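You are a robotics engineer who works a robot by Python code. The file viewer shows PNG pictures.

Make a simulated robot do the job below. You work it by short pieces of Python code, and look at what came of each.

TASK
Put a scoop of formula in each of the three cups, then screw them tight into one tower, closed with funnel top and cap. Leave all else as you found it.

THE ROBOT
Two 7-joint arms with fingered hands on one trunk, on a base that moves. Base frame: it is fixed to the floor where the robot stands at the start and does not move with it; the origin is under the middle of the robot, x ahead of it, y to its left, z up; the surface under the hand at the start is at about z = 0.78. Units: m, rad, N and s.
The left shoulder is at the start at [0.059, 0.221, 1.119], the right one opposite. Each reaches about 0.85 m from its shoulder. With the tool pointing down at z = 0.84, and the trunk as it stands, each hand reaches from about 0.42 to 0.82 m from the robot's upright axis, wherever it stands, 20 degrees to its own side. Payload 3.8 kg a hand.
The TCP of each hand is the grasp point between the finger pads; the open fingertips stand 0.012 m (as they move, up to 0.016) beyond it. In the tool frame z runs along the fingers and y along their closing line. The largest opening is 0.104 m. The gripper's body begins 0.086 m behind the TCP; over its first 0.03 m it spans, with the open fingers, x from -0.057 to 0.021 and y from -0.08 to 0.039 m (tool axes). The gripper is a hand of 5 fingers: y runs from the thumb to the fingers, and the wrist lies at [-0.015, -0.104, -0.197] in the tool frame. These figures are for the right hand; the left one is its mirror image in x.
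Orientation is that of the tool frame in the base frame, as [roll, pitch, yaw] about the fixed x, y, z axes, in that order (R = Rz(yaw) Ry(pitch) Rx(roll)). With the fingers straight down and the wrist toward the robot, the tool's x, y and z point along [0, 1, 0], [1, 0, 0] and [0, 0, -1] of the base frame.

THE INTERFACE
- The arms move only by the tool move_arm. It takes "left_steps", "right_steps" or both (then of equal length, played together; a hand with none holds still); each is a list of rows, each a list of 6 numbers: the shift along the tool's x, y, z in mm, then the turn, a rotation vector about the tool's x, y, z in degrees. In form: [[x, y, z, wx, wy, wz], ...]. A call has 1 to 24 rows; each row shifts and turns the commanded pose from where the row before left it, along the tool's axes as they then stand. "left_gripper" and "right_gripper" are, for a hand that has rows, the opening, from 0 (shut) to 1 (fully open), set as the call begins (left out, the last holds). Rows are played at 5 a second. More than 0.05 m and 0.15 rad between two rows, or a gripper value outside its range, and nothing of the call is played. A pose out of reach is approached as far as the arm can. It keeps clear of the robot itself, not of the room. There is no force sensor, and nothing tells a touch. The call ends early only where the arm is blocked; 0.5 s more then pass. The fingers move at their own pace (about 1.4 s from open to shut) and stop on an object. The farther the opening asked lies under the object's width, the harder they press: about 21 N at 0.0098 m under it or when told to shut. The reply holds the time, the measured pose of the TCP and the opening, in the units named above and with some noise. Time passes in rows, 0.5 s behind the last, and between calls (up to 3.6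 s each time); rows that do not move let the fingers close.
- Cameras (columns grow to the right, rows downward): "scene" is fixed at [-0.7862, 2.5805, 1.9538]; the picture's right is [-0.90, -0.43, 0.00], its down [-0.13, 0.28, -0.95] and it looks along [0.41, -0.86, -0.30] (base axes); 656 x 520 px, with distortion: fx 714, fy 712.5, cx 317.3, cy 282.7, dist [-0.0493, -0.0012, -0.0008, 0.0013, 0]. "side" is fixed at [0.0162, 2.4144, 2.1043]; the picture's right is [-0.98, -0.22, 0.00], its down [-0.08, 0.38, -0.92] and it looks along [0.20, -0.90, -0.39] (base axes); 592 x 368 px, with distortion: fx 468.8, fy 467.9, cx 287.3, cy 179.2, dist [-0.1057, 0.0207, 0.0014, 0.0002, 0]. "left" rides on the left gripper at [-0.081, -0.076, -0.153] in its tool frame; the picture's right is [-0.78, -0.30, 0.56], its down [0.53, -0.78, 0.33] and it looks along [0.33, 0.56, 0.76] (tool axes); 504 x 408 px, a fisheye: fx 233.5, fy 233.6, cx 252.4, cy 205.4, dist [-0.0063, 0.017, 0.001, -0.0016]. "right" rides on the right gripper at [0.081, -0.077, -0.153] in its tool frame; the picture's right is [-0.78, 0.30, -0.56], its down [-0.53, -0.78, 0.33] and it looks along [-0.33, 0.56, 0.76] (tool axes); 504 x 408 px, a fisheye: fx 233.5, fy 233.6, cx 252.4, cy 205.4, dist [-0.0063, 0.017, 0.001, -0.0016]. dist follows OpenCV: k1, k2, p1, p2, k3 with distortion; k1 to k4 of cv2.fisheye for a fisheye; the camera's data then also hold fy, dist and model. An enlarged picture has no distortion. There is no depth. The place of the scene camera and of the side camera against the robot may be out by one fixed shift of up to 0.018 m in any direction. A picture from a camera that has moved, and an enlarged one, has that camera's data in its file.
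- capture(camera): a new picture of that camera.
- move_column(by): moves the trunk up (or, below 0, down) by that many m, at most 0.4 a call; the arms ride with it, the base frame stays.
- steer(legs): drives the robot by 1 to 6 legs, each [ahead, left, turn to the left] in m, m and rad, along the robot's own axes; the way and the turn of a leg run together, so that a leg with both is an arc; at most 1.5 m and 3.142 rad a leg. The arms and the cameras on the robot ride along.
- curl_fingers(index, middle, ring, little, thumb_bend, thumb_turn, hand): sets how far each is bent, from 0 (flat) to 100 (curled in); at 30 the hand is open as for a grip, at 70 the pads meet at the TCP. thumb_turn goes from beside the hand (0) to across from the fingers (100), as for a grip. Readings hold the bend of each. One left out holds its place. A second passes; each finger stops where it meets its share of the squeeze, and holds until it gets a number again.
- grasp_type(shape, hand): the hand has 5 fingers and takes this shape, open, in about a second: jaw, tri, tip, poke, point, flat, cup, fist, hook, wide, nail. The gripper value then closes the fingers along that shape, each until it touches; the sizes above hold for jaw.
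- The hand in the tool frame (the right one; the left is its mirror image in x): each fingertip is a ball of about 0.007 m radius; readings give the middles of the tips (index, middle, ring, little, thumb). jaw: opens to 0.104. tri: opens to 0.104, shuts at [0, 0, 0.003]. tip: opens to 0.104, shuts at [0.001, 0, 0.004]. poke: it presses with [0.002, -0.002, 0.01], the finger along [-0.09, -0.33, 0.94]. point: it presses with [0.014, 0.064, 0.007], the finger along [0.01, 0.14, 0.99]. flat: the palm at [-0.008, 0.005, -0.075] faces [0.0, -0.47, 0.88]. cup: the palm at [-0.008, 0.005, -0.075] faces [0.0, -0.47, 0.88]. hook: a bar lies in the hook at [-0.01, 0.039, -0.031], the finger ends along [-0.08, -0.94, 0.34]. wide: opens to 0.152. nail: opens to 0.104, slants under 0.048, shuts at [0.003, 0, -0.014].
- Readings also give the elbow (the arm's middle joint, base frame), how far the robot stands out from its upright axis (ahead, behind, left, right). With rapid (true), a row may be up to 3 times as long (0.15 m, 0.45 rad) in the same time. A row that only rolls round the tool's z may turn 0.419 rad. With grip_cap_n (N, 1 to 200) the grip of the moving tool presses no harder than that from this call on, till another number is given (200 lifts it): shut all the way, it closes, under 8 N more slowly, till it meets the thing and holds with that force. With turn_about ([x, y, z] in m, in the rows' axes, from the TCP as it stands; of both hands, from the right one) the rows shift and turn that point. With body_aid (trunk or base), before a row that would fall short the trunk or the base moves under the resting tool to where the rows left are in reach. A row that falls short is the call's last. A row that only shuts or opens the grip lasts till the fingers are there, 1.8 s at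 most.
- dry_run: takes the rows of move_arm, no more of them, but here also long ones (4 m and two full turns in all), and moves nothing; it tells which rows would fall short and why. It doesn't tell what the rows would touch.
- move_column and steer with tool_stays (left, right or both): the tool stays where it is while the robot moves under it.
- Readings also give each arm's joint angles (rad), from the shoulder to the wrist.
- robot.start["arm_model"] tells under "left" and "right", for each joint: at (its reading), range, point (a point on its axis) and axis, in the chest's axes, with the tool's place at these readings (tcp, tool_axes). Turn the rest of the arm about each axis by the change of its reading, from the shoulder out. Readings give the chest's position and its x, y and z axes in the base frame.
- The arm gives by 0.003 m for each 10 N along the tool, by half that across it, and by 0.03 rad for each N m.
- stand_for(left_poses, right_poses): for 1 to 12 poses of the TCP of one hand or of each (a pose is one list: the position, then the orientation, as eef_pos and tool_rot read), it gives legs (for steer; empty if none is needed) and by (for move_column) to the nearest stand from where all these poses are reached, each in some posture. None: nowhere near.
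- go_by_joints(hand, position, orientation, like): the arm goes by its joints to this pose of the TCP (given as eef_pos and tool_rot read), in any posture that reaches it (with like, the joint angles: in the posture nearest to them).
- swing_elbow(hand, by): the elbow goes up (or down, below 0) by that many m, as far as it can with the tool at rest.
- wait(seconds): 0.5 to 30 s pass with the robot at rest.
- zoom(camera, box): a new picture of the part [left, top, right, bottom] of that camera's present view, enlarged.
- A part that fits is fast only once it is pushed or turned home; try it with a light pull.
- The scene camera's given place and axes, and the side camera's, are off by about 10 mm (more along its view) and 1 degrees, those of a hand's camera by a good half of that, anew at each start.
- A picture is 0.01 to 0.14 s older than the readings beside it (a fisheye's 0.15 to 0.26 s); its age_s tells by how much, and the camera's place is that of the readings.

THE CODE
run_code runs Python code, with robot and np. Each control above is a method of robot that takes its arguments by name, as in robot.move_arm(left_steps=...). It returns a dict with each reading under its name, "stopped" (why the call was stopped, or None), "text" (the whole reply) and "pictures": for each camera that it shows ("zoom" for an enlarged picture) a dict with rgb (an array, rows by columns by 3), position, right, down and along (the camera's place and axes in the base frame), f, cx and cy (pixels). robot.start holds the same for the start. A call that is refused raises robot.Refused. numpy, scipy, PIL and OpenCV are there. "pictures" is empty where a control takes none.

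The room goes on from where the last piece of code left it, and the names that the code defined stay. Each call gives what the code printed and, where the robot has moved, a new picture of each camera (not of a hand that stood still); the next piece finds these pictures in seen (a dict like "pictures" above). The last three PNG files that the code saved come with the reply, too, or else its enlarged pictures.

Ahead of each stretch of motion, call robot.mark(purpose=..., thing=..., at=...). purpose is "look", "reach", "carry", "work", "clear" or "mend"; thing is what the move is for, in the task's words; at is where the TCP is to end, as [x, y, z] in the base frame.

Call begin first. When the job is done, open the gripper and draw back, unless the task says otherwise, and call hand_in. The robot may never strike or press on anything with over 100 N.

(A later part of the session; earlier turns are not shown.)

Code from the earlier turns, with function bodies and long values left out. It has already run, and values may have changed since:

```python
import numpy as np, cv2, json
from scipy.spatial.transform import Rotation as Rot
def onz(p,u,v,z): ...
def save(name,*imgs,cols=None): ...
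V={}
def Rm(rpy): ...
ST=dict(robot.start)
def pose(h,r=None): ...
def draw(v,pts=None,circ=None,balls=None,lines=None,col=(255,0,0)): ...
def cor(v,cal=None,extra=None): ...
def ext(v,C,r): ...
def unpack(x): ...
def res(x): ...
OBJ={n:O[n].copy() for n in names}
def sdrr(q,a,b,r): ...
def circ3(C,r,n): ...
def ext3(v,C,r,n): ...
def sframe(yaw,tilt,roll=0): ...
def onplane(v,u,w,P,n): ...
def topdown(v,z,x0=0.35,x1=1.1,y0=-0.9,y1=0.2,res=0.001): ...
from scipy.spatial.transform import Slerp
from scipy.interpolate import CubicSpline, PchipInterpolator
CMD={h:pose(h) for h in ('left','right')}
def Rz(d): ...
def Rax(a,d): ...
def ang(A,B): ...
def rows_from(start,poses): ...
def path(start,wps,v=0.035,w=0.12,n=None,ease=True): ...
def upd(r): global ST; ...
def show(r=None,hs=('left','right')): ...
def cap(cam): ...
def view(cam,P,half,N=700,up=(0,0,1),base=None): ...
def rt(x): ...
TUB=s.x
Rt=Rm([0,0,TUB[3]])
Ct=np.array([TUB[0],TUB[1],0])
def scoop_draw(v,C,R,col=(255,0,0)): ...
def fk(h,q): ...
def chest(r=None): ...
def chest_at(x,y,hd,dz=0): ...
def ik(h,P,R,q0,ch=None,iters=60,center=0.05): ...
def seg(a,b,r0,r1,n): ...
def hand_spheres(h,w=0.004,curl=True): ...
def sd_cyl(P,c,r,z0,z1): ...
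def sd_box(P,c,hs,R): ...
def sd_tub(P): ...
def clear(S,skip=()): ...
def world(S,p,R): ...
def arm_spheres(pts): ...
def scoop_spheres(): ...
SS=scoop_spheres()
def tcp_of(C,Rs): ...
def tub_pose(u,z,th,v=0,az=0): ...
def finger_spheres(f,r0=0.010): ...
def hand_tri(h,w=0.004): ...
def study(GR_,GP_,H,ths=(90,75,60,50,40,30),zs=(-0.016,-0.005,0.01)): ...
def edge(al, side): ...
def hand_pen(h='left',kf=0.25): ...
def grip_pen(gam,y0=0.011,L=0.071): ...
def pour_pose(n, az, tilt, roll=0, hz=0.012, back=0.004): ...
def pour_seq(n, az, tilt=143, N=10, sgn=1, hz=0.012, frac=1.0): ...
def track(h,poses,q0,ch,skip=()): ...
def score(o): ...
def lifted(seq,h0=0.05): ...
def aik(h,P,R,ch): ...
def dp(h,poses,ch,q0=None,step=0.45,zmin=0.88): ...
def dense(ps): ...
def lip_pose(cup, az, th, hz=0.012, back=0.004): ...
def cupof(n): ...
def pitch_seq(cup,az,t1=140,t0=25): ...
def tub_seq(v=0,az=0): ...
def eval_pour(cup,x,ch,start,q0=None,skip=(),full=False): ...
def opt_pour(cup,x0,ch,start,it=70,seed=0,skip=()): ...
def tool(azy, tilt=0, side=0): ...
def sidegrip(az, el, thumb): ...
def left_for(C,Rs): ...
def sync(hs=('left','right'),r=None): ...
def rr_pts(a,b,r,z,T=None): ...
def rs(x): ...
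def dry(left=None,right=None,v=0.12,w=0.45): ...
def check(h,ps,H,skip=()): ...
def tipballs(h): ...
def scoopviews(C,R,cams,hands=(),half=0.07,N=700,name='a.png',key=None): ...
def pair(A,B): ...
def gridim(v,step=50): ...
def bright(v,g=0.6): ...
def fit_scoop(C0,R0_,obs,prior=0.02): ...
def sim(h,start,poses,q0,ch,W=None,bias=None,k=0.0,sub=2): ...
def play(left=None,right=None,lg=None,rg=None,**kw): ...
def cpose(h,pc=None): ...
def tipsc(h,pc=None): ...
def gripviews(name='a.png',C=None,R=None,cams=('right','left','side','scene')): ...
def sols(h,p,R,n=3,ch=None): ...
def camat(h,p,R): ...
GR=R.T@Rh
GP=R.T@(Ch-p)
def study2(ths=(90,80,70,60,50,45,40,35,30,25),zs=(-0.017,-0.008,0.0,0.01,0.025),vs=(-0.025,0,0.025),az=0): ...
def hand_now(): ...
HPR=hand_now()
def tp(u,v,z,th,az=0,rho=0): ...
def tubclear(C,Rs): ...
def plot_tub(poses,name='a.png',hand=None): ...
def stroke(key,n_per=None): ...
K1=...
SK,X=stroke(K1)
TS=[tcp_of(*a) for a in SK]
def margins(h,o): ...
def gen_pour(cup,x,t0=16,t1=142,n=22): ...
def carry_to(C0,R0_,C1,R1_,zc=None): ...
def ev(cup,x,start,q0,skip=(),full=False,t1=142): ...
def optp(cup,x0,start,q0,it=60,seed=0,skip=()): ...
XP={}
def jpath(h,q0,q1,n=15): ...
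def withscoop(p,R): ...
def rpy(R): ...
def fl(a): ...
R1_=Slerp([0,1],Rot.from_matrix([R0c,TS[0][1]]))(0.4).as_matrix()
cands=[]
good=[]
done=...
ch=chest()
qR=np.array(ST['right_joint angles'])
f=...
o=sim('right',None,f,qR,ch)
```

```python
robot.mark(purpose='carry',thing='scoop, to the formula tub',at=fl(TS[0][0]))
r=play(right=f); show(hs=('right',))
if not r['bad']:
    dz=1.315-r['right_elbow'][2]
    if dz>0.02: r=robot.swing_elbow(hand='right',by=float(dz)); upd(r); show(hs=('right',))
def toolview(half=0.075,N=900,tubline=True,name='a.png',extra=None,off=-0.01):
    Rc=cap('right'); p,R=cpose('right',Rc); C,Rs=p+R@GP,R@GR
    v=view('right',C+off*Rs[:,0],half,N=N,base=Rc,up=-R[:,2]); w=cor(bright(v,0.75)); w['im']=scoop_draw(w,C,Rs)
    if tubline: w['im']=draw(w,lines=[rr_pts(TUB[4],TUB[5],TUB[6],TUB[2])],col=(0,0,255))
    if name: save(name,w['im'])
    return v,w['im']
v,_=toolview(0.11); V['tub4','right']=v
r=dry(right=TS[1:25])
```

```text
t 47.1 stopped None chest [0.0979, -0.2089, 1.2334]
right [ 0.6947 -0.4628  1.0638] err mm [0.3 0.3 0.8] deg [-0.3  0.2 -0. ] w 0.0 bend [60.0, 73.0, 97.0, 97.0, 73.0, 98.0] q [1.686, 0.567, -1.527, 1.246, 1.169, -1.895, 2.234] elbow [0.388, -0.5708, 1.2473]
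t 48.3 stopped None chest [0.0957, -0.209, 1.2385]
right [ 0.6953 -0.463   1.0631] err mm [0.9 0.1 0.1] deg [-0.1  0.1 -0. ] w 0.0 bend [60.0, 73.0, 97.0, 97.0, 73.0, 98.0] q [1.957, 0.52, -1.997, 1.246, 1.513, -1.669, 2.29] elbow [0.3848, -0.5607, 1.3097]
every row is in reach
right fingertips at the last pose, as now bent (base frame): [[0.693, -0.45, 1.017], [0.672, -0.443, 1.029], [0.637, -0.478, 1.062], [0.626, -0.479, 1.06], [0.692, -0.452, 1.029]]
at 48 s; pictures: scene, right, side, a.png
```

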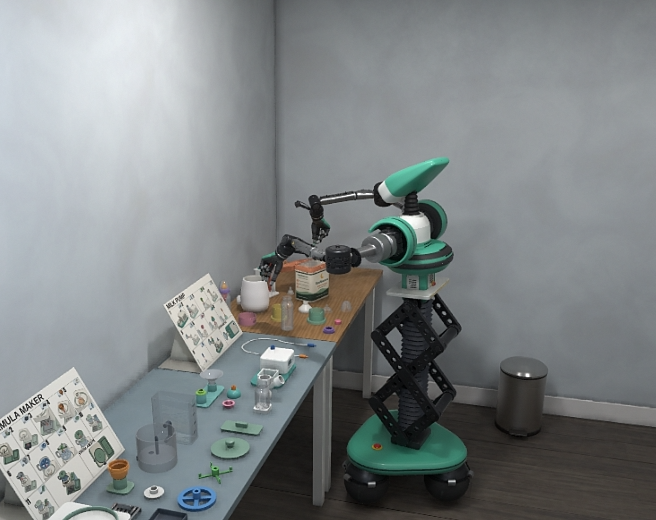

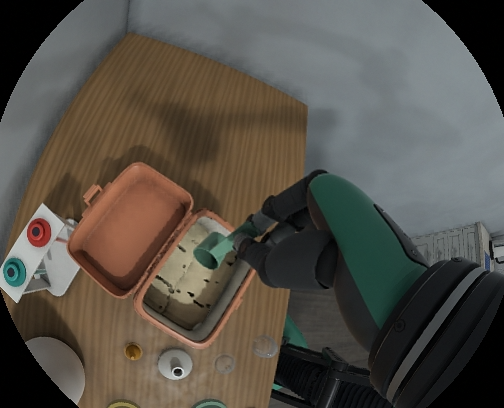

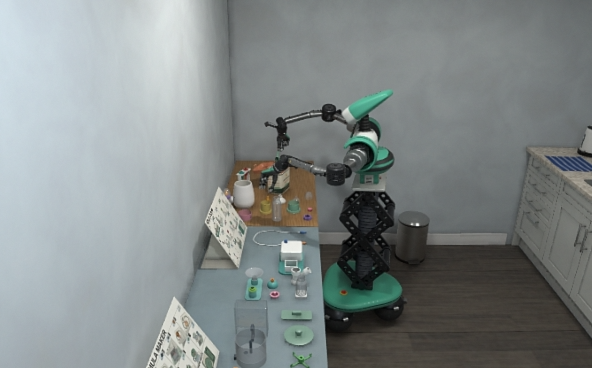

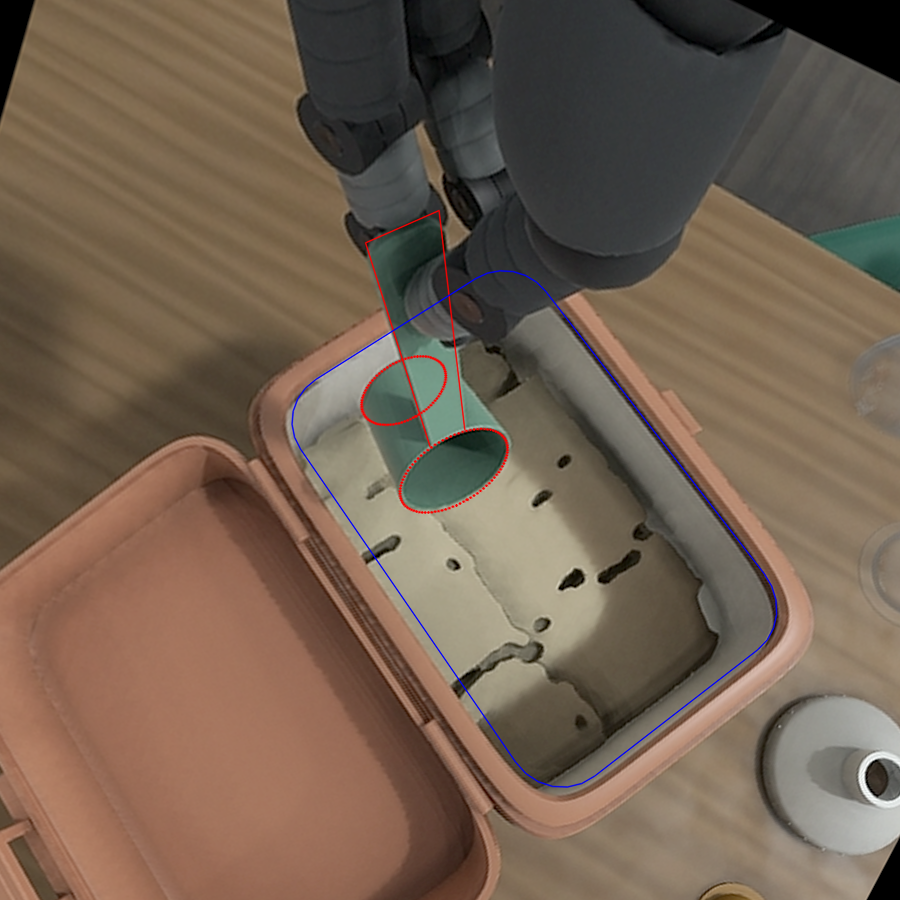

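```python
w=cor(V['tub4','right'])
print([np.round((onz(w,u,v_,0.897)-Ct)@Rt,3)[:2].tolist() for u,v_ in [(715,650),(660,700),(600,735),(545,778),(700,590),(650,520),(530,378),(305,440),(355,420)]])
print([np.round((onz(w,u,v_,TUB[2])-Ct)@Rt,3)[:2].tolist() for u,v_ in [(470,715),(330,505),(680,718),(660,445),(340,360)]])
i_mid=13; print(np.round(X[i_mid],3))
robot.mark(purpose='work',thing='scoop of formula',at=fl(TS[-1][0]))
r=play(right=TS[1:i_mid+1]); show(hs=('right',)); print(r['right_fingertips'])
v,_=toolview(0.07)
```

```text
[[-0.039, 0.072], [-0.012, 0.074], [0.012, 0.071], [0.036, 0.071], [-0.048, 0.052], [-0.049, 0.022], [-0.045, -0.047], [0.038, -0.074], [0.018, -0.07]]
[[0.048, 0.037], [0.047, -0.035], [0.001, 0.071], [-0.044, 0.006], [0.02, -0.07]]
[  0.029   0.024   0.889  59.225 -10.179   3.003]
t 51.4 stopped None chest [0.0979, -0.2101, 1.228]
right [ 0.7058 -0.4307  0.9505] err mm [-0.2 -0.3  1.5] deg [ 0.   0.1 -0.1] w 0.0 bend [60.0, 73.0, 97.0, 97.0, 73.0, 98.0] q [1.758, 0.503, -1.955, 1.185, 1.515, -1.461, 2.349] elbow [0.4002, -0.5513, 1.2484]
[[0.0072, 0.016, 0.0068], [-0.0106, -0.0003, -0.0016], [-0.0241, -0.0132, -0.0579], [-0.0354, -0.0122, -0.0622], [0.0106, 0.0065, -0.0012]]
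at 51 s; pictures: scene, right, side, a.png
```

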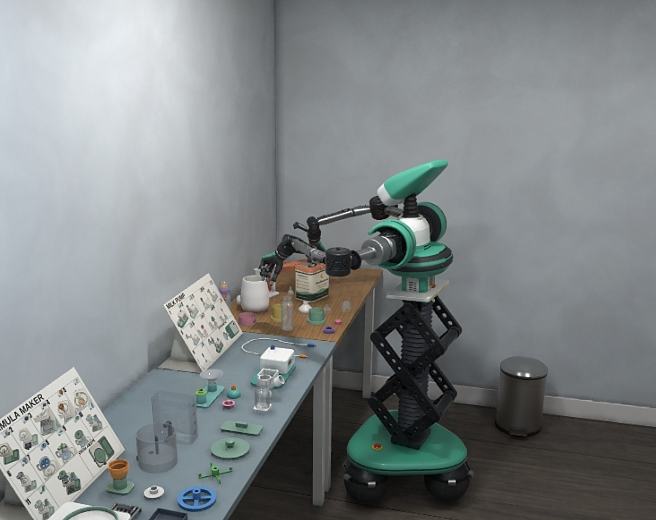

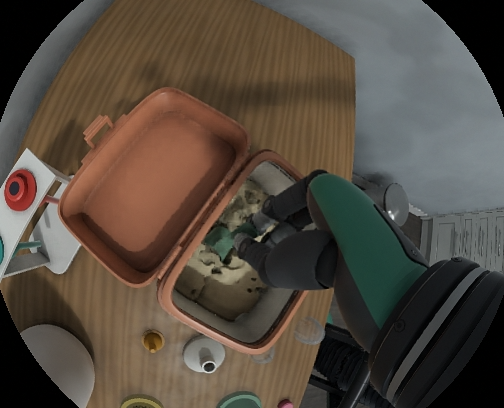

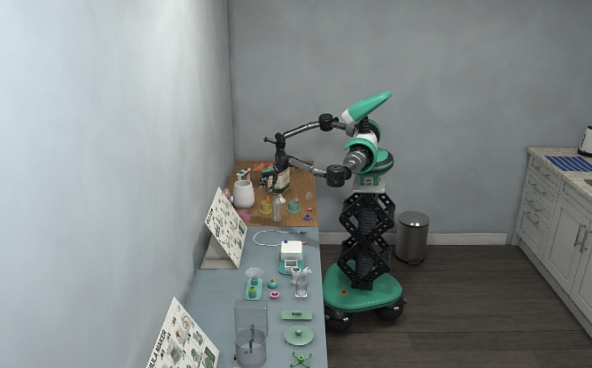

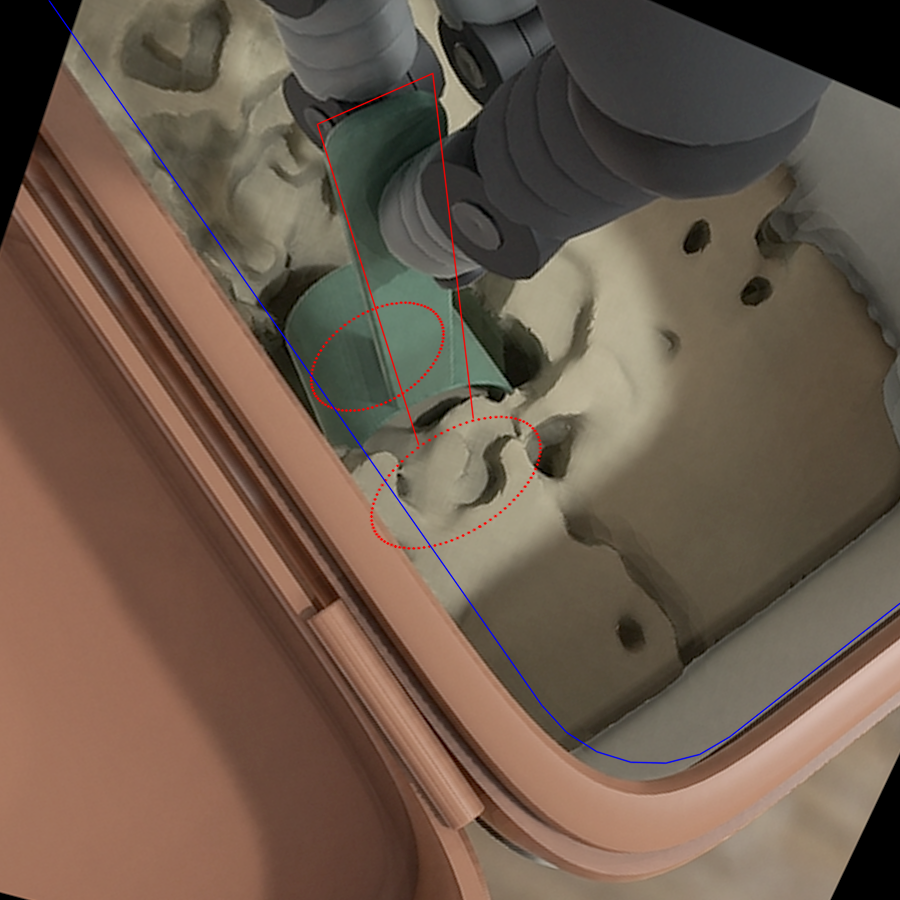

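```python
print(K1)
print(len(TS),i_mid)
show()
```

```text
[(-0.015, 0.02, 1.0, 68, -8, 0, 0.02), (-0.024, 0.022, 0.925, 80, -10, 0, 0.018), (-0.008, 0.023, 0.89, 76, -10, 0, 0.01), (0.02, 0.024, 0.888, 64, -10, 2, 0.008), (0.044, 0.024, 0.892, 49, -11, 5, 0.008), (0.052, 0.024, 0.904, 39, -12, 6, 0.008), (0.051, 0.023, 0.927, 31, -12, 6, 0.01), (0.048, 0.02, 0.957, 22, -12, 4, 0.014), (0.042, 0.015, 1.005, 16, -12, 0, 0.02)]
25 13
t 51.4 stopped None chest [0.0979, -0.2101, 1.228]
left [0.6409 0.1012 1.0326] err mm [0.9 1.2 2.6] deg [ 0.2 -0.3 -0. ] w 0.0519 bend [49.0, 50.0, 95.0, 96.0, 51.0, 100.0] q [1.52, 1.361, -1.457, 1.976, 1.182, -0.923, -0.038] elbow [0.2368, 0.2891, 1.2196]
right [ 0.7058 -0.4307  0.9505] err mm [-0.2 -0.3  1.5] deg [ 0.   0.1 -0.1] w 0.0 bend [60.0, 73.0, 97.0, 97.0, 73.0, 98.0] q [1.758, 0.503, -1.955, 1.185, 1.515, -1.461, 2.349] elbow [0.4002, -0.5513, 1.2484]
at 51 s; pictures: none, as the robot has not moved
```

```python
for x in X[13:]: print(np.round(x,3))
v0,im0=toolview(name=None)
r=play(right=TS[14:])
show()
v1,im1=toolview(name=None)
save('a.png',im0,im1)
```

```text
[  0.029   0.024   0.889  59.225 -10.179   3.003]
[  0.037   0.024   0.89   54.303 -10.554   4.081]
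[  0.044   0.024   0.892  49.188 -10.985   4.975]
[  0.049   0.024   0.897  43.589 -11.62    5.678]
[  0.052   0.024   0.905  38.563 -12.      6.   ]
[  0.052   0.024   0.914  35.098 -12.      6.   ]
[  0.051   0.023   0.924  31.942 -12.      6.   ]
[  0.05    0.022   0.936  27.994 -12.      5.678]
[  0.049   0.021   0.949  23.728 -12.      4.595]
[  0.047   0.019   0.965  20.52  -12.      3.371]
[  0.045   0.017   0.984  17.932 -12.      1.84 ]
[  0.042   0.015   1.005  16.    -12.      0.   ]
t 58.1 stopped None chest [0.0971, -0.2111, 1.2345]
left [0.6409 0.1014 1.0324] err mm [0.9 1.4 2.4] deg [ 0.2 -0.3 -0. ] w 0.0519 bend [49.0, 50.0, 95.0, 96.0, 51.0, 100.0] q [1.508, 1.358, -1.466, 1.969, 1.169, -0.908, -0.033] elbow [0.2376, 0.2872, 1.224]
right [ 0.6824 -0.4449  1.0319] err mm [-0.3  0.   0.7] deg [ 0.1 -0.  -0.2] w 0.0 bend [60.0, 73.0, 97.0, 97.0, 73.0, 98.0] q [1.651, 1.098, -1.669, 1.635, 1.717, -1.0, 2.293] elbow [0.2859, -0.6824, 1.2322]
at 58 s; pictures: scene, right, side, a.png
```

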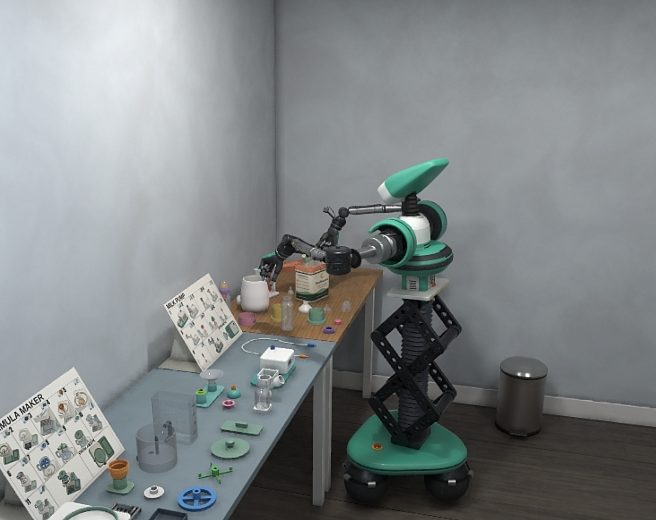

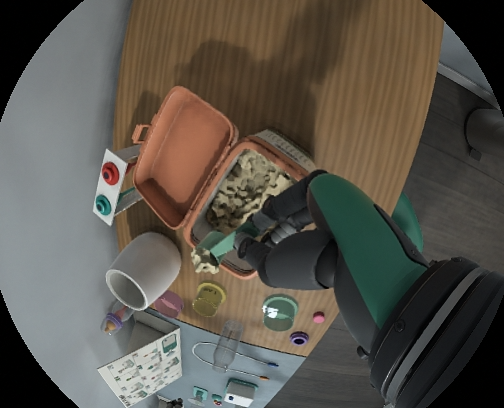

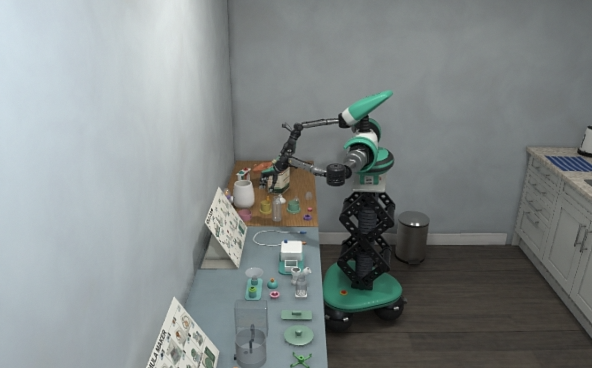

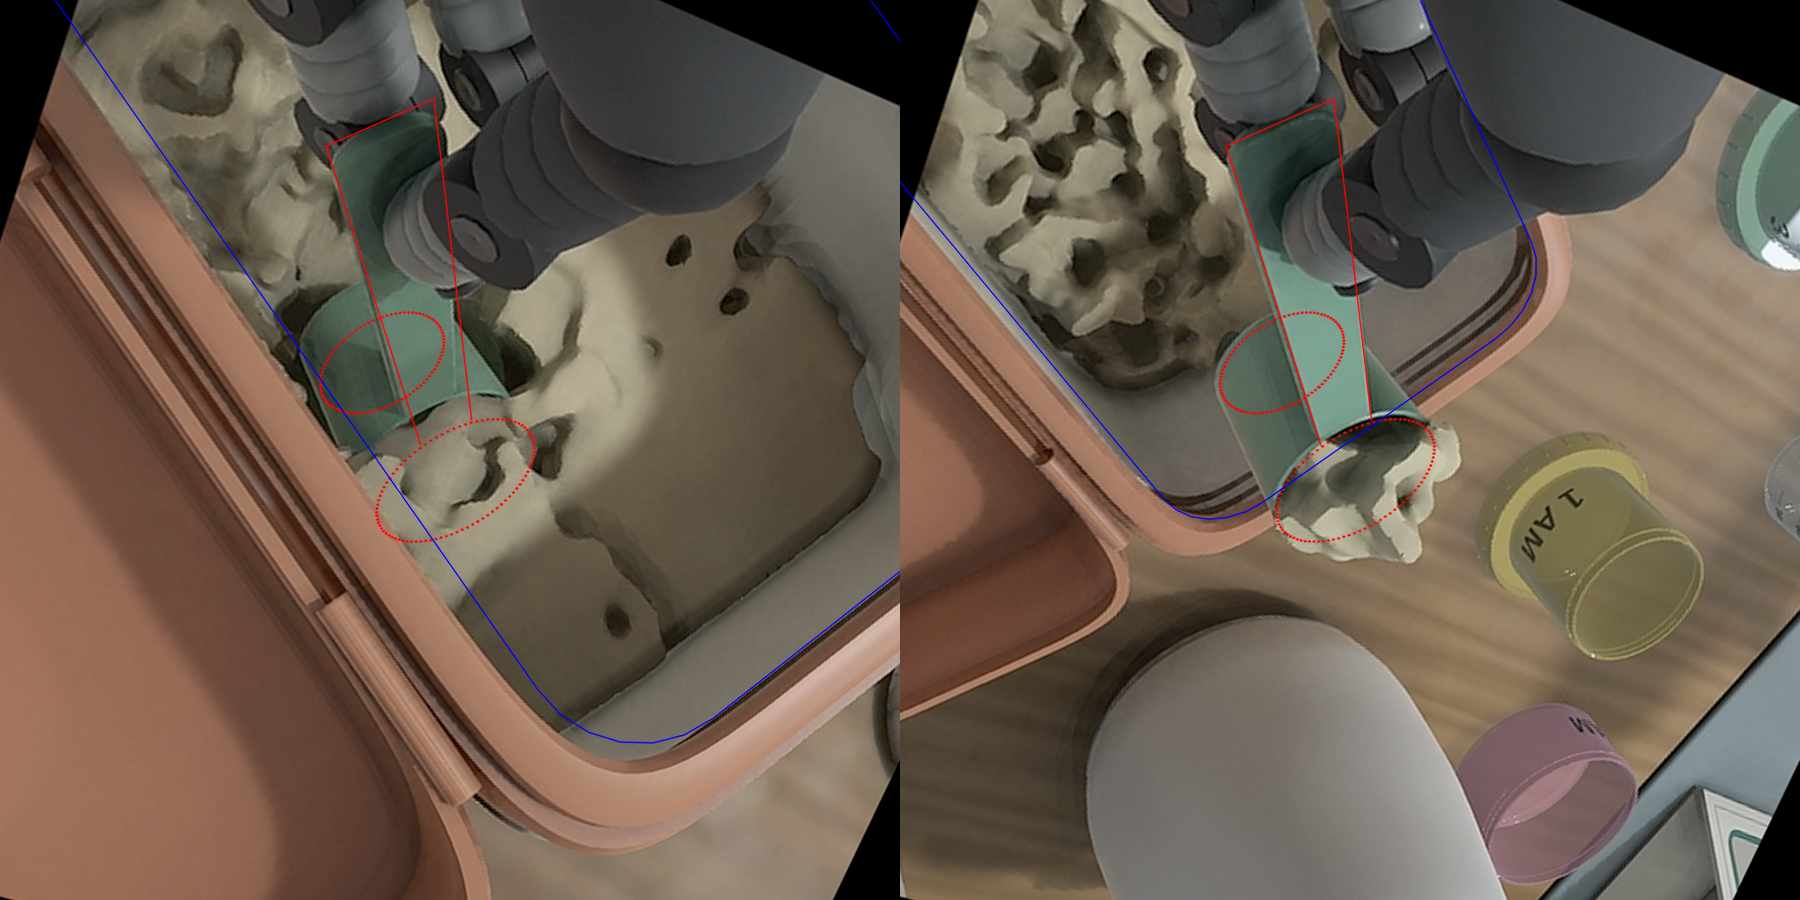

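```python
Rc=cap('right'); p,R=cpose('right',Rc); C,Rs=p+R@GP,R@GR
print(C,Rs[:,2])
ims=[]
for cam in ['right','scene','side','left']:
    try:
        v=view(cam,C,0.035 if cam=='right' else 0.06,N=600)
        w=cor(bright(v,0.8)); ims.append(w['im']); 
    except Exception as e: print(cam,e)
save('a.png',*ims,cols=2)
```

```text
[ 0.7168 -0.3966  1.0045] [0.1085 0.254  0.9611]
right 'im'
scene 'im'
side 'im'
left -43 is not a number from 0 to 408
Traceback (most recent call last):
  File "code82", line 10, in <module>
    save('a.png',*ims,cols=2)
    ~~~~^^^^^^^^^^^^^^^^^^^^^
  File "code4", line 60, in save
    cols=cols or len(ims); h=max(i.shape[0] for i in ims); w=max(i.shape[1] for i in ims)
                             ~~~^^^^^^^^^^^^^^^^^^^^^^^^^
ValueError: max() iterable argument is empty
at 58 s; pictures: 338_zoom.png, 340_zoom.png, 342_zoom.png
```

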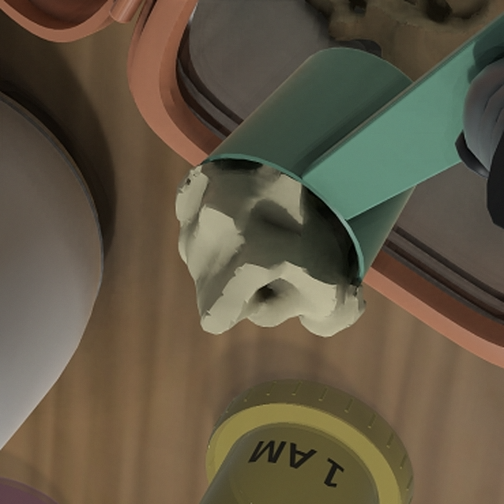

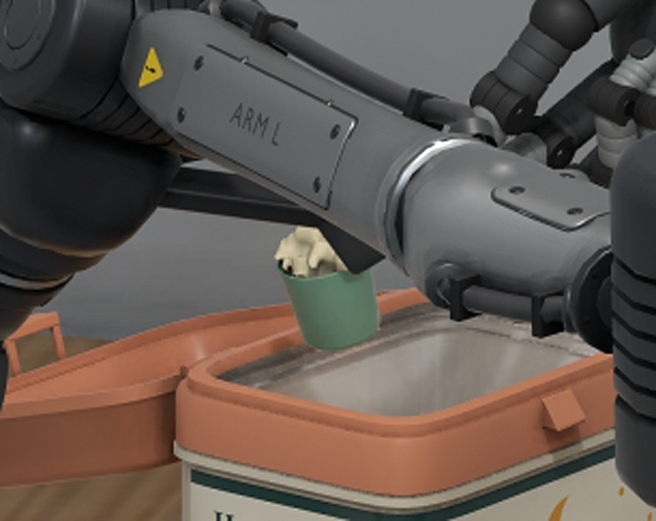

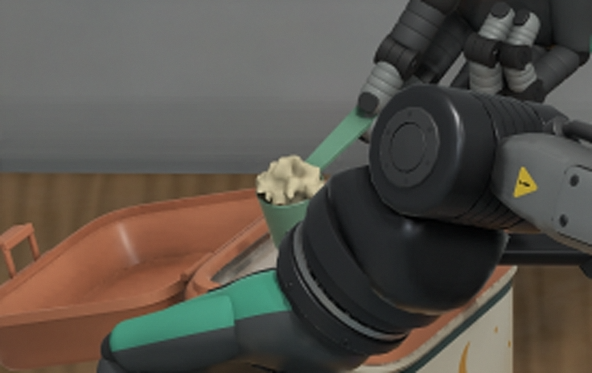

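```python
ch=chest(); q0=np.array(ST['right_joints'] if 'right_joints' in ST else [0]*7)
print([k for k in ST.keys()])
```

```text
['stopped', 'text', 't', 'left_eef_pos', 'left_tool_rot', 'left_width', 'left_shape', 'left_bend', 'left_fingertips', 'left_joint angles', 'left_elbow', 'right_eef_pos', 'right_tool_rot', 'right_width', 'right_shape', 'right_bend', 'right_fingertips', 'right_joint angles', 'right_elbow', "right joints allow a turn about the tool's z of", 'trunk travel left (down, up)', 'robot x, y, heading', 'stands out', 'chest position', 'chest axes', 'pictures', 'bad']
at 58 s; pictures: none, as the robot has not moved
```

```python
def qof(h): return np.array(ST[h+'_joint angles'],float)
ch=chest(); q0=qof('right')
start=(CMD['right'][0]+CMD['right'][1]@GP,CMD['right'][1]@GR)
cup=cupof('green'); x=XP['green']
e=ev(cup,x,start,q0,full=True); print(e[:-1])
g=gen_pour(cup,x); cr=carry_to(*start,*g[0]); sp=cr+g[1:]
LW=world(hand_tri('left',0.052),*pose('left'))
for a in sp:
    T=tcp_of(*a); A=world(HPR,*T); B=world(SS,*a)
    print(np.round(a[0],3),'tilt',round(np.degrees(np.arccos(a[1][2,2])),1),np.round(T[0],3),clear(A),clear(B),round(pair(A,LW),3))
```

```text
(np.float64(0.2688078154431063), np.float64(0.5531807368335697), np.int64(4), (0.0363, 'teat2'), np.float64(3.458997921725267), np.float64(0.16103264436823395))
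[ 0.714 -0.389  1.005] tilt 16.0 [ 0.678 -0.438  1.031] (0.0459, 'tub') (0.0209, 'tub') 0.474
[ 0.703 -0.375  1.005] tilt 16.0 [ 0.668 -0.425  1.031] (0.0433, 'tub') (0.0126, 'tub') 0.461
[ 0.689 -0.358  1.004] tilt 16.0 [ 0.656 -0.409  1.03 ] (0.0422, 'tub') (0.0102, 'tub') 0.446
[ 0.675 -0.341  1.003] tilt 16.0 [ 0.645 -0.394  1.029] (0.0418, 'tub') (0.0115, 'tub') 0.431
[ 0.662 -0.325  1.002] tilt 16.0 [ 0.634 -0.379  1.028] (0.0434, 'tub') (0.0159, 'tub') 0.417
[ 0.65  -0.309  1.   ] tilt 16.0 [ 0.623 -0.364  1.026] (0.0443, 'tub') (0.03, 'tub') 0.403
[ 0.638 -0.293  0.998] tilt 16.0 [ 0.613 -0.35   1.024] (0.0473, 'tub') (0.0476, 'tub') 0.391
[ 0.626 -0.279  0.996] tilt 16.0 [ 0.604 -0.336  1.022] (0.0524, 'tub') (0.0603, 'tub') 0.379
[ 0.614 -0.264  0.993] tilt 16.0 [ 0.594 -0.322  1.019] (0.0577, 'tub') (0.0671, 'tub') 0.368
[ 0.603 -0.25   0.987] tilt 16.0 [ 0.585 -0.309  1.013] (0.0609, 'tub') (0.0739, 'tub') 0.358
[ 0.592 -0.237  0.977] tilt 16.0 [ 0.577 -0.296  1.003] (0.0647, 'tub') (0.0817, 'tub') 0.348
[ 0.582 -0.223  0.965] tilt 16.0 [ 0.568 -0.283  0.991] (0.0661, 'tub') (0.0911, 'tub') 0.34
[ 0.571 -0.211  0.951] tilt 16.0 [ 0.56  -0.271  0.977] (0.0666, 'tub') (0.0882, 'green') 0.335
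[ 0.562 -0.198  0.935] tilt 16.0 [ 0.553 -0.259  0.961] (0.0696, 'tub') (0.069, 'green') 0.331
[ 0.552 -0.186  0.918] tilt 16.0 [ 0.545 -0.247  0.944] (0.0757, 'tub') (0.0508, 'green') 0.327
[ 0.545 -0.177  0.903] tilt 16.0 [ 0.54  -0.238  0.929] (0.08, 'teat1') (0.0364, 'green') 0.325
[ 0.541 -0.172  0.896] tilt 16.0 [ 0.537 -0.233  0.922] (0.0727, 'teat1') (0.029, 'green') 0.324
[ 0.546 -0.17   0.892] tilt 22.0 [ 0.545 -0.229  0.922] (0.0771, 'green') (0.0249, 'green') 0.315
[ 0.55  -0.167  0.888] tilt 28.0 [ 0.55  -0.225  0.92 ] (0.0753, 'green') (0.0207, 'green') 0.297
[ 0.552 -0.163  0.883] tilt 34.0 [ 0.554 -0.221  0.916] (0.0716, 'green') (0.0167, 'green') 0.286
[ 0.552 -0.159  0.878] tilt 40.0 [ 0.558 -0.218  0.909] (0.067, 'green') (0.0125, 'green') 0.284
[ 0.552 -0.156  0.873] tilt 46.0 [ 0.561 -0.215  0.904] (0.0629, 'green') (0.009, 'green') 0.285
[ 0.551 -0.155  0.872] tilt 52.0 [ 0.563 -0.212  0.903] (0.0629, 'green') (0.009, 'green') 0.283
[ 0.55  -0.153  0.87 ] tilt 58.0 [ 0.564 -0.209  0.903] (0.0626, 'green') (0.009, 'green') 0.281
[ 0.548 -0.153  0.868] tilt 64.0 [ 0.564 -0.207  0.903] (0.0617, 'green') (0.009, 'green') 0.282
[ 0.547 -0.152  0.866] tilt 70.0 [ 0.562 -0.205  0.903] (0.0606, 'green') (0.009, 'green') 0.284
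[ 0.545 -0.152  0.863] tilt 76.0 [ 0.56  -0.204  0.902] (0.0595, 'green') (0.009, 'green') 0.288
[ 0.544 -0.152  0.86 ] tilt 82.0 [ 0.558 -0.203  0.901] (0.0581, 'green') (0.009, 'green') 0.286
[ 0.542 -0.152  0.859] tilt 88.0 [ 0.556 -0.203  0.9  ] (0.0579, 'green') (0.0091, 'green') 0.285
[ 0.54  -0.153  0.859] tilt 94.0 [ 0.553 -0.203  0.901] (0.0586, 'green') (0.0091, 'green') 0.285
[ 0.539 -0.154  0.859] tilt 100.0 [ 0.551 -0.204  0.901] (0.0591, 'green') (0.0092, 'green') 0.286
[ 0.538 -0.154  0.858] tilt 106.0 [ 0.548 -0.205  0.901] (0.0594, 'green') (0.0092, 'green') 0.289
[ 0.537 -0.155  0.858] tilt 112.0 [ 0.545 -0.206  0.9  ] (0.0594, 'green') (0.0091, 'green') 0.293
[ 0.536 -0.156  0.857] tilt 118.0 [ 0.542 -0.208  0.898] (0.0589, 'green') (0.009, 'green') 0.298
[ 0.535 -0.158  0.856] tilt 124.0 [ 0.539 -0.211  0.896] (0.0581, 'green') (0.009, 'green') 0.303
[ 0.534 -0.159  0.855] tilt 130.0 [ 0.537 -0.214  0.892] (0.0568, 'green') (0.009, 'green') 0.309
[ 0.534 -0.16   0.854] tilt 136.0 [ 0.535 -0.217  0.888] (0.0506, 'teat2') (0.0091, 'green') 0.317
[ 0.534 -0.161  0.853] tilt 142.0 [ 0.533 -0.221  0.883] (0.0352, 'teat2') (0.0092, 'green') 0.324
at 58 s; pictures: none, as the robot has not moved
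```

```python
def backtilt(cr,deg=7,nu=2,nd=4):
    out=[]; n=len(cr)
    for i,(C,Rs) in enumerate(cr):
        w=min(1,(i+1)/nu,(n-1-i)/nd); a=np.cross(Rs[:,2],[0,0,1]); a/=np.linalg.norm(a)
        out.append((C,Rot.from_rotvec(a*np.radians(deg)*w).as_matrix()@Rs))
    return out
cr2=backtilt(cr)
print([ (clear(world(HPR,*tcp_of(*a)))[0],clear(world(SS,*a))[0]) for a in cr2])
P1=[tcp_of(*a) for a in cr2]
o=sim('right',None,P1+[tcp_of(*a) for a in g[1:]],q0,ch); print(margins('right',o).min(0).round(2))
robot.mark(purpose='carry',thing='scoop of formula to the green cup',at=[float(t) for t in P1[-1][0]])
r=play(right=P1); show()
v1,im1=toolview(name=None,tubline=False,half=0.08)
w=cor(v1); w['im']=im1; cu=cupof('green'); im1=draw(w,circ=[(cu,OBJ['green'][3])],col=(0,0,255))
v2=view('scene',cu+[0,0,0.02],0.09,N=900)
save('a.png',im1,v2['rgb'])
```

```text
[(0.04, 0.0195), (0.0308, 0.0118), (0.0296, 0.0109), (0.0294, 0.0118), (0.0323, 0.0162), (0.0353, 0.0318), (0.0392, 0.0468), (0.0437, 0.0531), (0.0488, 0.0602), (0.0535, 0.0681), (0.056, 0.0772), (0.0577, 0.0881), (0.0609, 0.0878), (0.0665, 0.0691), (0.0745, 0.0511), (0.0769, 0.0365), (0.0727, 0.029)]
[1.35 1.13 0.57 0.57 1.06 1.02 0.75]
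t 61.9 stopped None chest [0.0979, -0.2086, 1.2309]
left [0.641  0.1016 1.0324] err mm [1.  1.6 2.4] deg [ 0.2 -0.3 -0. ] w 0.0519 bend [49.0, 50.0, 95.0, 96.0, 51.0, 100.0] q [1.515, 1.36, -1.461, 1.972, 1.176, -0.916, -0.037] elbow [0.238, 0.2878, 1.2214]
right [ 0.537 -0.235  0.923] err mm [ 0.  -1.5  1. ] deg [ 0.1  0.1 -0.2] w 0.0 bend [60.0, 73.0, 97.0, 97.0, 73.0, 98.0] q [1.541, 0.841, -1.85, 1.92, 1.555, -0.777, 2.251] elbow [0.3434, -0.6349, 1.2002]
at 62 s; pictures: scene, right, side, a.png
```

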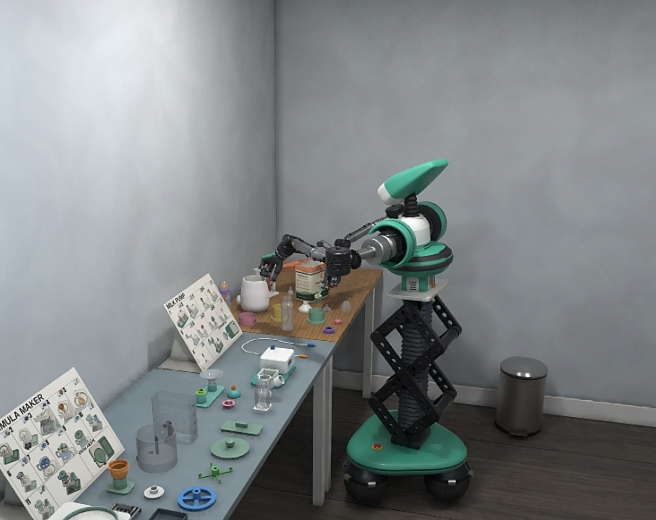

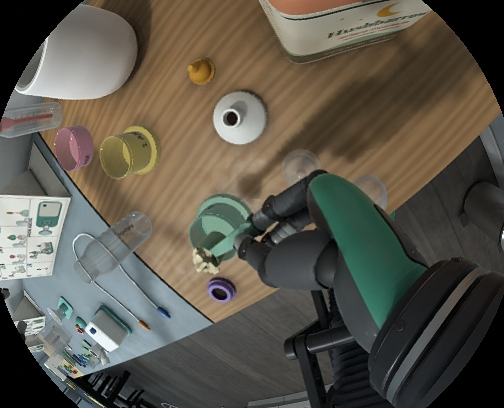

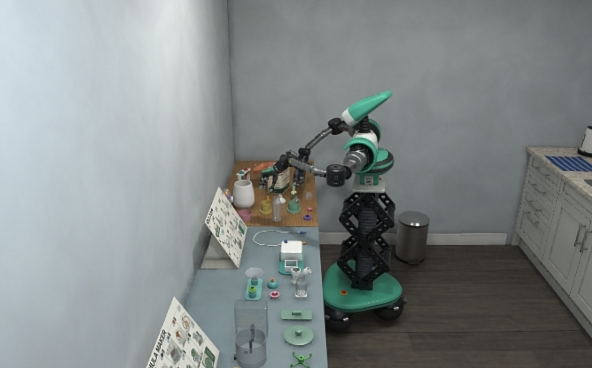

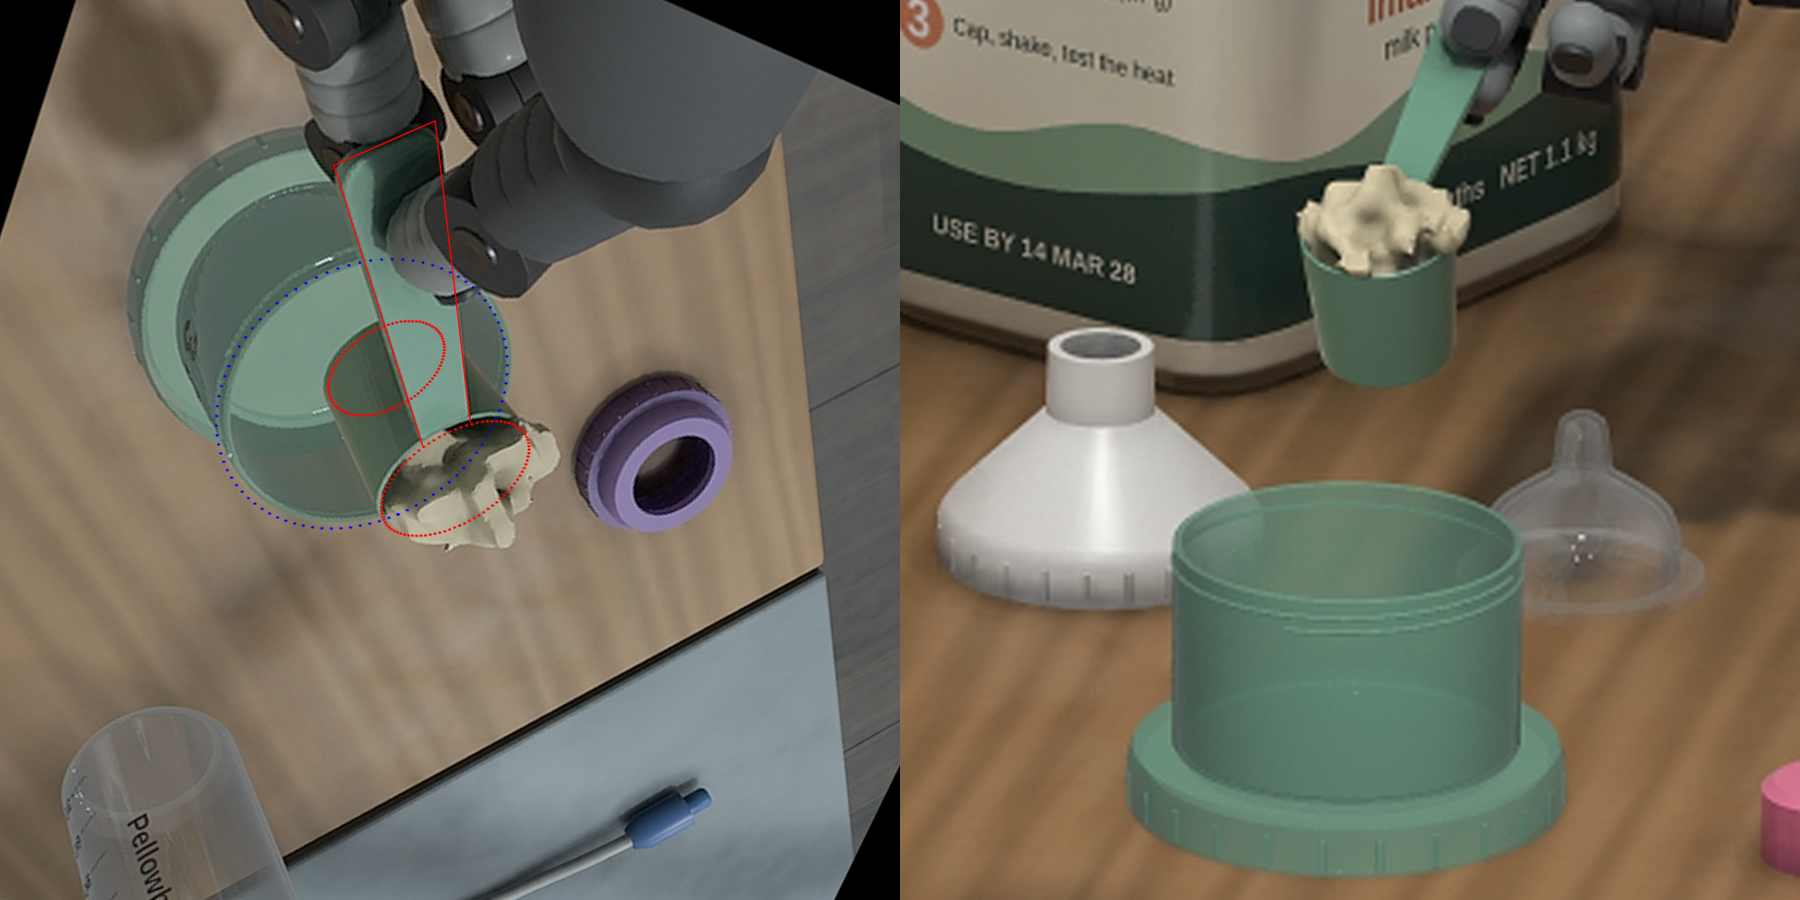

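```python
P2=[tcp_of(*a) for a in g[1:]]
robot.mark(purpose='work',thing='pour the scoop of formula into the green cup',at=[float(t) for t in P2[-1][0]])
r=play(right=P2); show()
v1,im1=toolview(name=None,tubline=False,half=0.08)
v2=view('scene',cu+[0,0,0.0],0.09,N=900)
save('a.png',im1,v2['rgb'])
```

```text
Traceback (most recent call last):
  File "code87", line 4, in <module>
    r=play(right=P2); show()
  File "code42", line 14, in play
    r=robot.move_arm(**a); upd(r)
Refused: row 1 steps farther than a row can; nothing moved
at 62 s; pictures: scene, side
```

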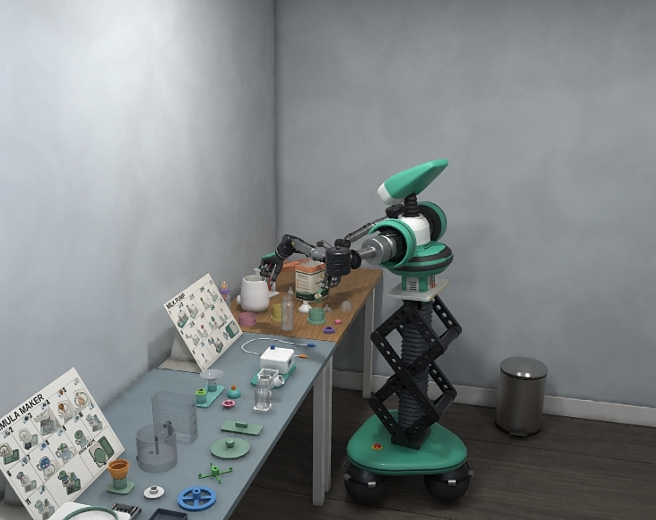

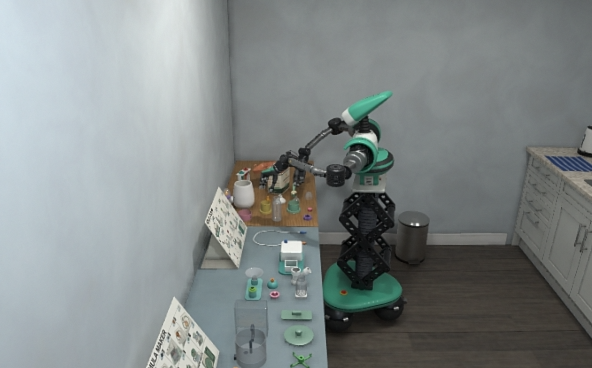

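```python
rr=np.array(rows_from(CMD['right'],P2)); print(np.c_[np.linalg.norm(rr[:,:3],axis=1),np.linalg.norm(rr[:,3:],axis=1)].round(1).T)
def resample(ps,v=0.03,w=0.12,ease=(True,True),n=None):
    # ps includes the start; returns poses after the start, evenly paced
    d=[max(np.linalg.norm(b[0]-a[0])/v,ang(a[1],b[1])/w,1e-4) for a,b in zip(ps[:-1],ps[1:])]; s=np.r_[0,np.cumsum(d)]
    f=PchipInterpolator(s,np.array([a[0] for a in ps])); sl=Slerp(s,Rot.from_matrix(np.array([a[1] for a in ps])))
    N=n or int(np.ceil(s[-1]+0.8*sum(ease))); wt=np.ones(N)
    if N>=4:
        if ease[0]: wt[0]=0.4; wt[1]=0.8
        if ease[1]: wt[-1]=0.4; wt[-2]=0.8
    t=np.clip(np.cumsum(wt)/wt.sum()*s[-1],0,s[-1]); return list(zip(f(t),sl(t).as_matrix()))
gg=gen_pour(cup,x,n=64); S2=resample(gg,v=0.02,w=0.125); P2=[tcp_of(*a) for a in S2]
rr=np.array(rows_from(CMD['right'],P2)); print(len(P2),np.c_[np.linalg.norm(rr[:,:3],axis=1),np.linalg.norm(rr[:,3:],axis=1)].round(1).T)
print([round(np.degrees(np.arccos(a[1][2,2]))) for a in S2])
```

```text
[[ 9.   7.4  7.2  7.6  6.8  3.8  2.9  2.2  2.2  2.5  2.8  2.5  2.4  2.6  3.   3.4  3.9  4.5  5.1  5.7  6.4]
 [ 9.1  9.6 10.  10.   9.6  9.   8.3  7.9  7.6  7.4  7.3  7.4  7.6  7.5  7.5  7.4  7.3  7.1  7.   6.8  6.7]]
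26 [[3.  5.3 5.6 5.  5.  5.2 5.3 4.2 2.9 2.5 2.  1.9 2.1 2.4 2.8 2.4 2.2 2.4 2.7 3.1 3.6 4.2 4.9 5.6 5.1 2.7]
 [2.8 5.5 6.9 6.9 6.9 6.9 6.9 6.9 6.9 6.9 6.9 6.9 6.9 6.9 6.9 6.9 6.9 6.9 6.9 6.9 6.9 6.9 6.9 6.9 5.5 2.8]]
[18, 21, 26, 30, 34, 38, 42, 47, 51, 56, 61, 67, 72, 78, 84, 89, 95, 100, 106, 111, 117, 123, 129, 135, 140, 142]
at 62 s; pictures: none, as the robot has not moved
```

```python
S2=resample(gg,v=0.02,w=0.125,n=24); P2=[tcp_of(*a) for a in S2]
rr=np.array(rows_from(CMD['right'],P2)); print(np.linalg.norm(rr[:,3:],axis=1).max())
robot.mark(purpose='work',thing='pour the scoop of formula into the green cup',at=[float(t) for t in P2[-1][0]])
r=play(right=P2); show()
v1,im1=toolview(name=None,tubline=False,half=0.08)
v2=view('scene',cu+[0,0,0.0],0.09,N=900)
save('a.png',im1,v2['rgb'])
```

```text
7.505059746037787
t 67.4 stopped None chest [0.0983, -0.2105, 1.2307]
left [0.6409 0.1014 1.0326] err mm [0.9 1.4 2.6] deg [ 0.2 -0.3 -0. ] w 0.0519 bend [49.0, 50.0, 95.0, 96.0, 51.0, 100.0] q [1.515, 1.36, -1.463, 1.972, 1.176, -0.916, -0.037] elbow [0.238, 0.2878, 1.2214]
right [ 0.5345 -0.2211  0.8826] err mm [ 1.4 -0.6 -0.3] deg [-0.3 -0.1 -0.2] w 0.0 bend [60.0, 73.0, 97.0, 97.0, 73.0, 98.0] q [0.923, 0.749, -1.628, 1.396, 0.33, 0.974, 0.506] elbow [0.3017, -0.6132, 1.0778]
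at 67 s; pictures: scene, right, side, a.png
```

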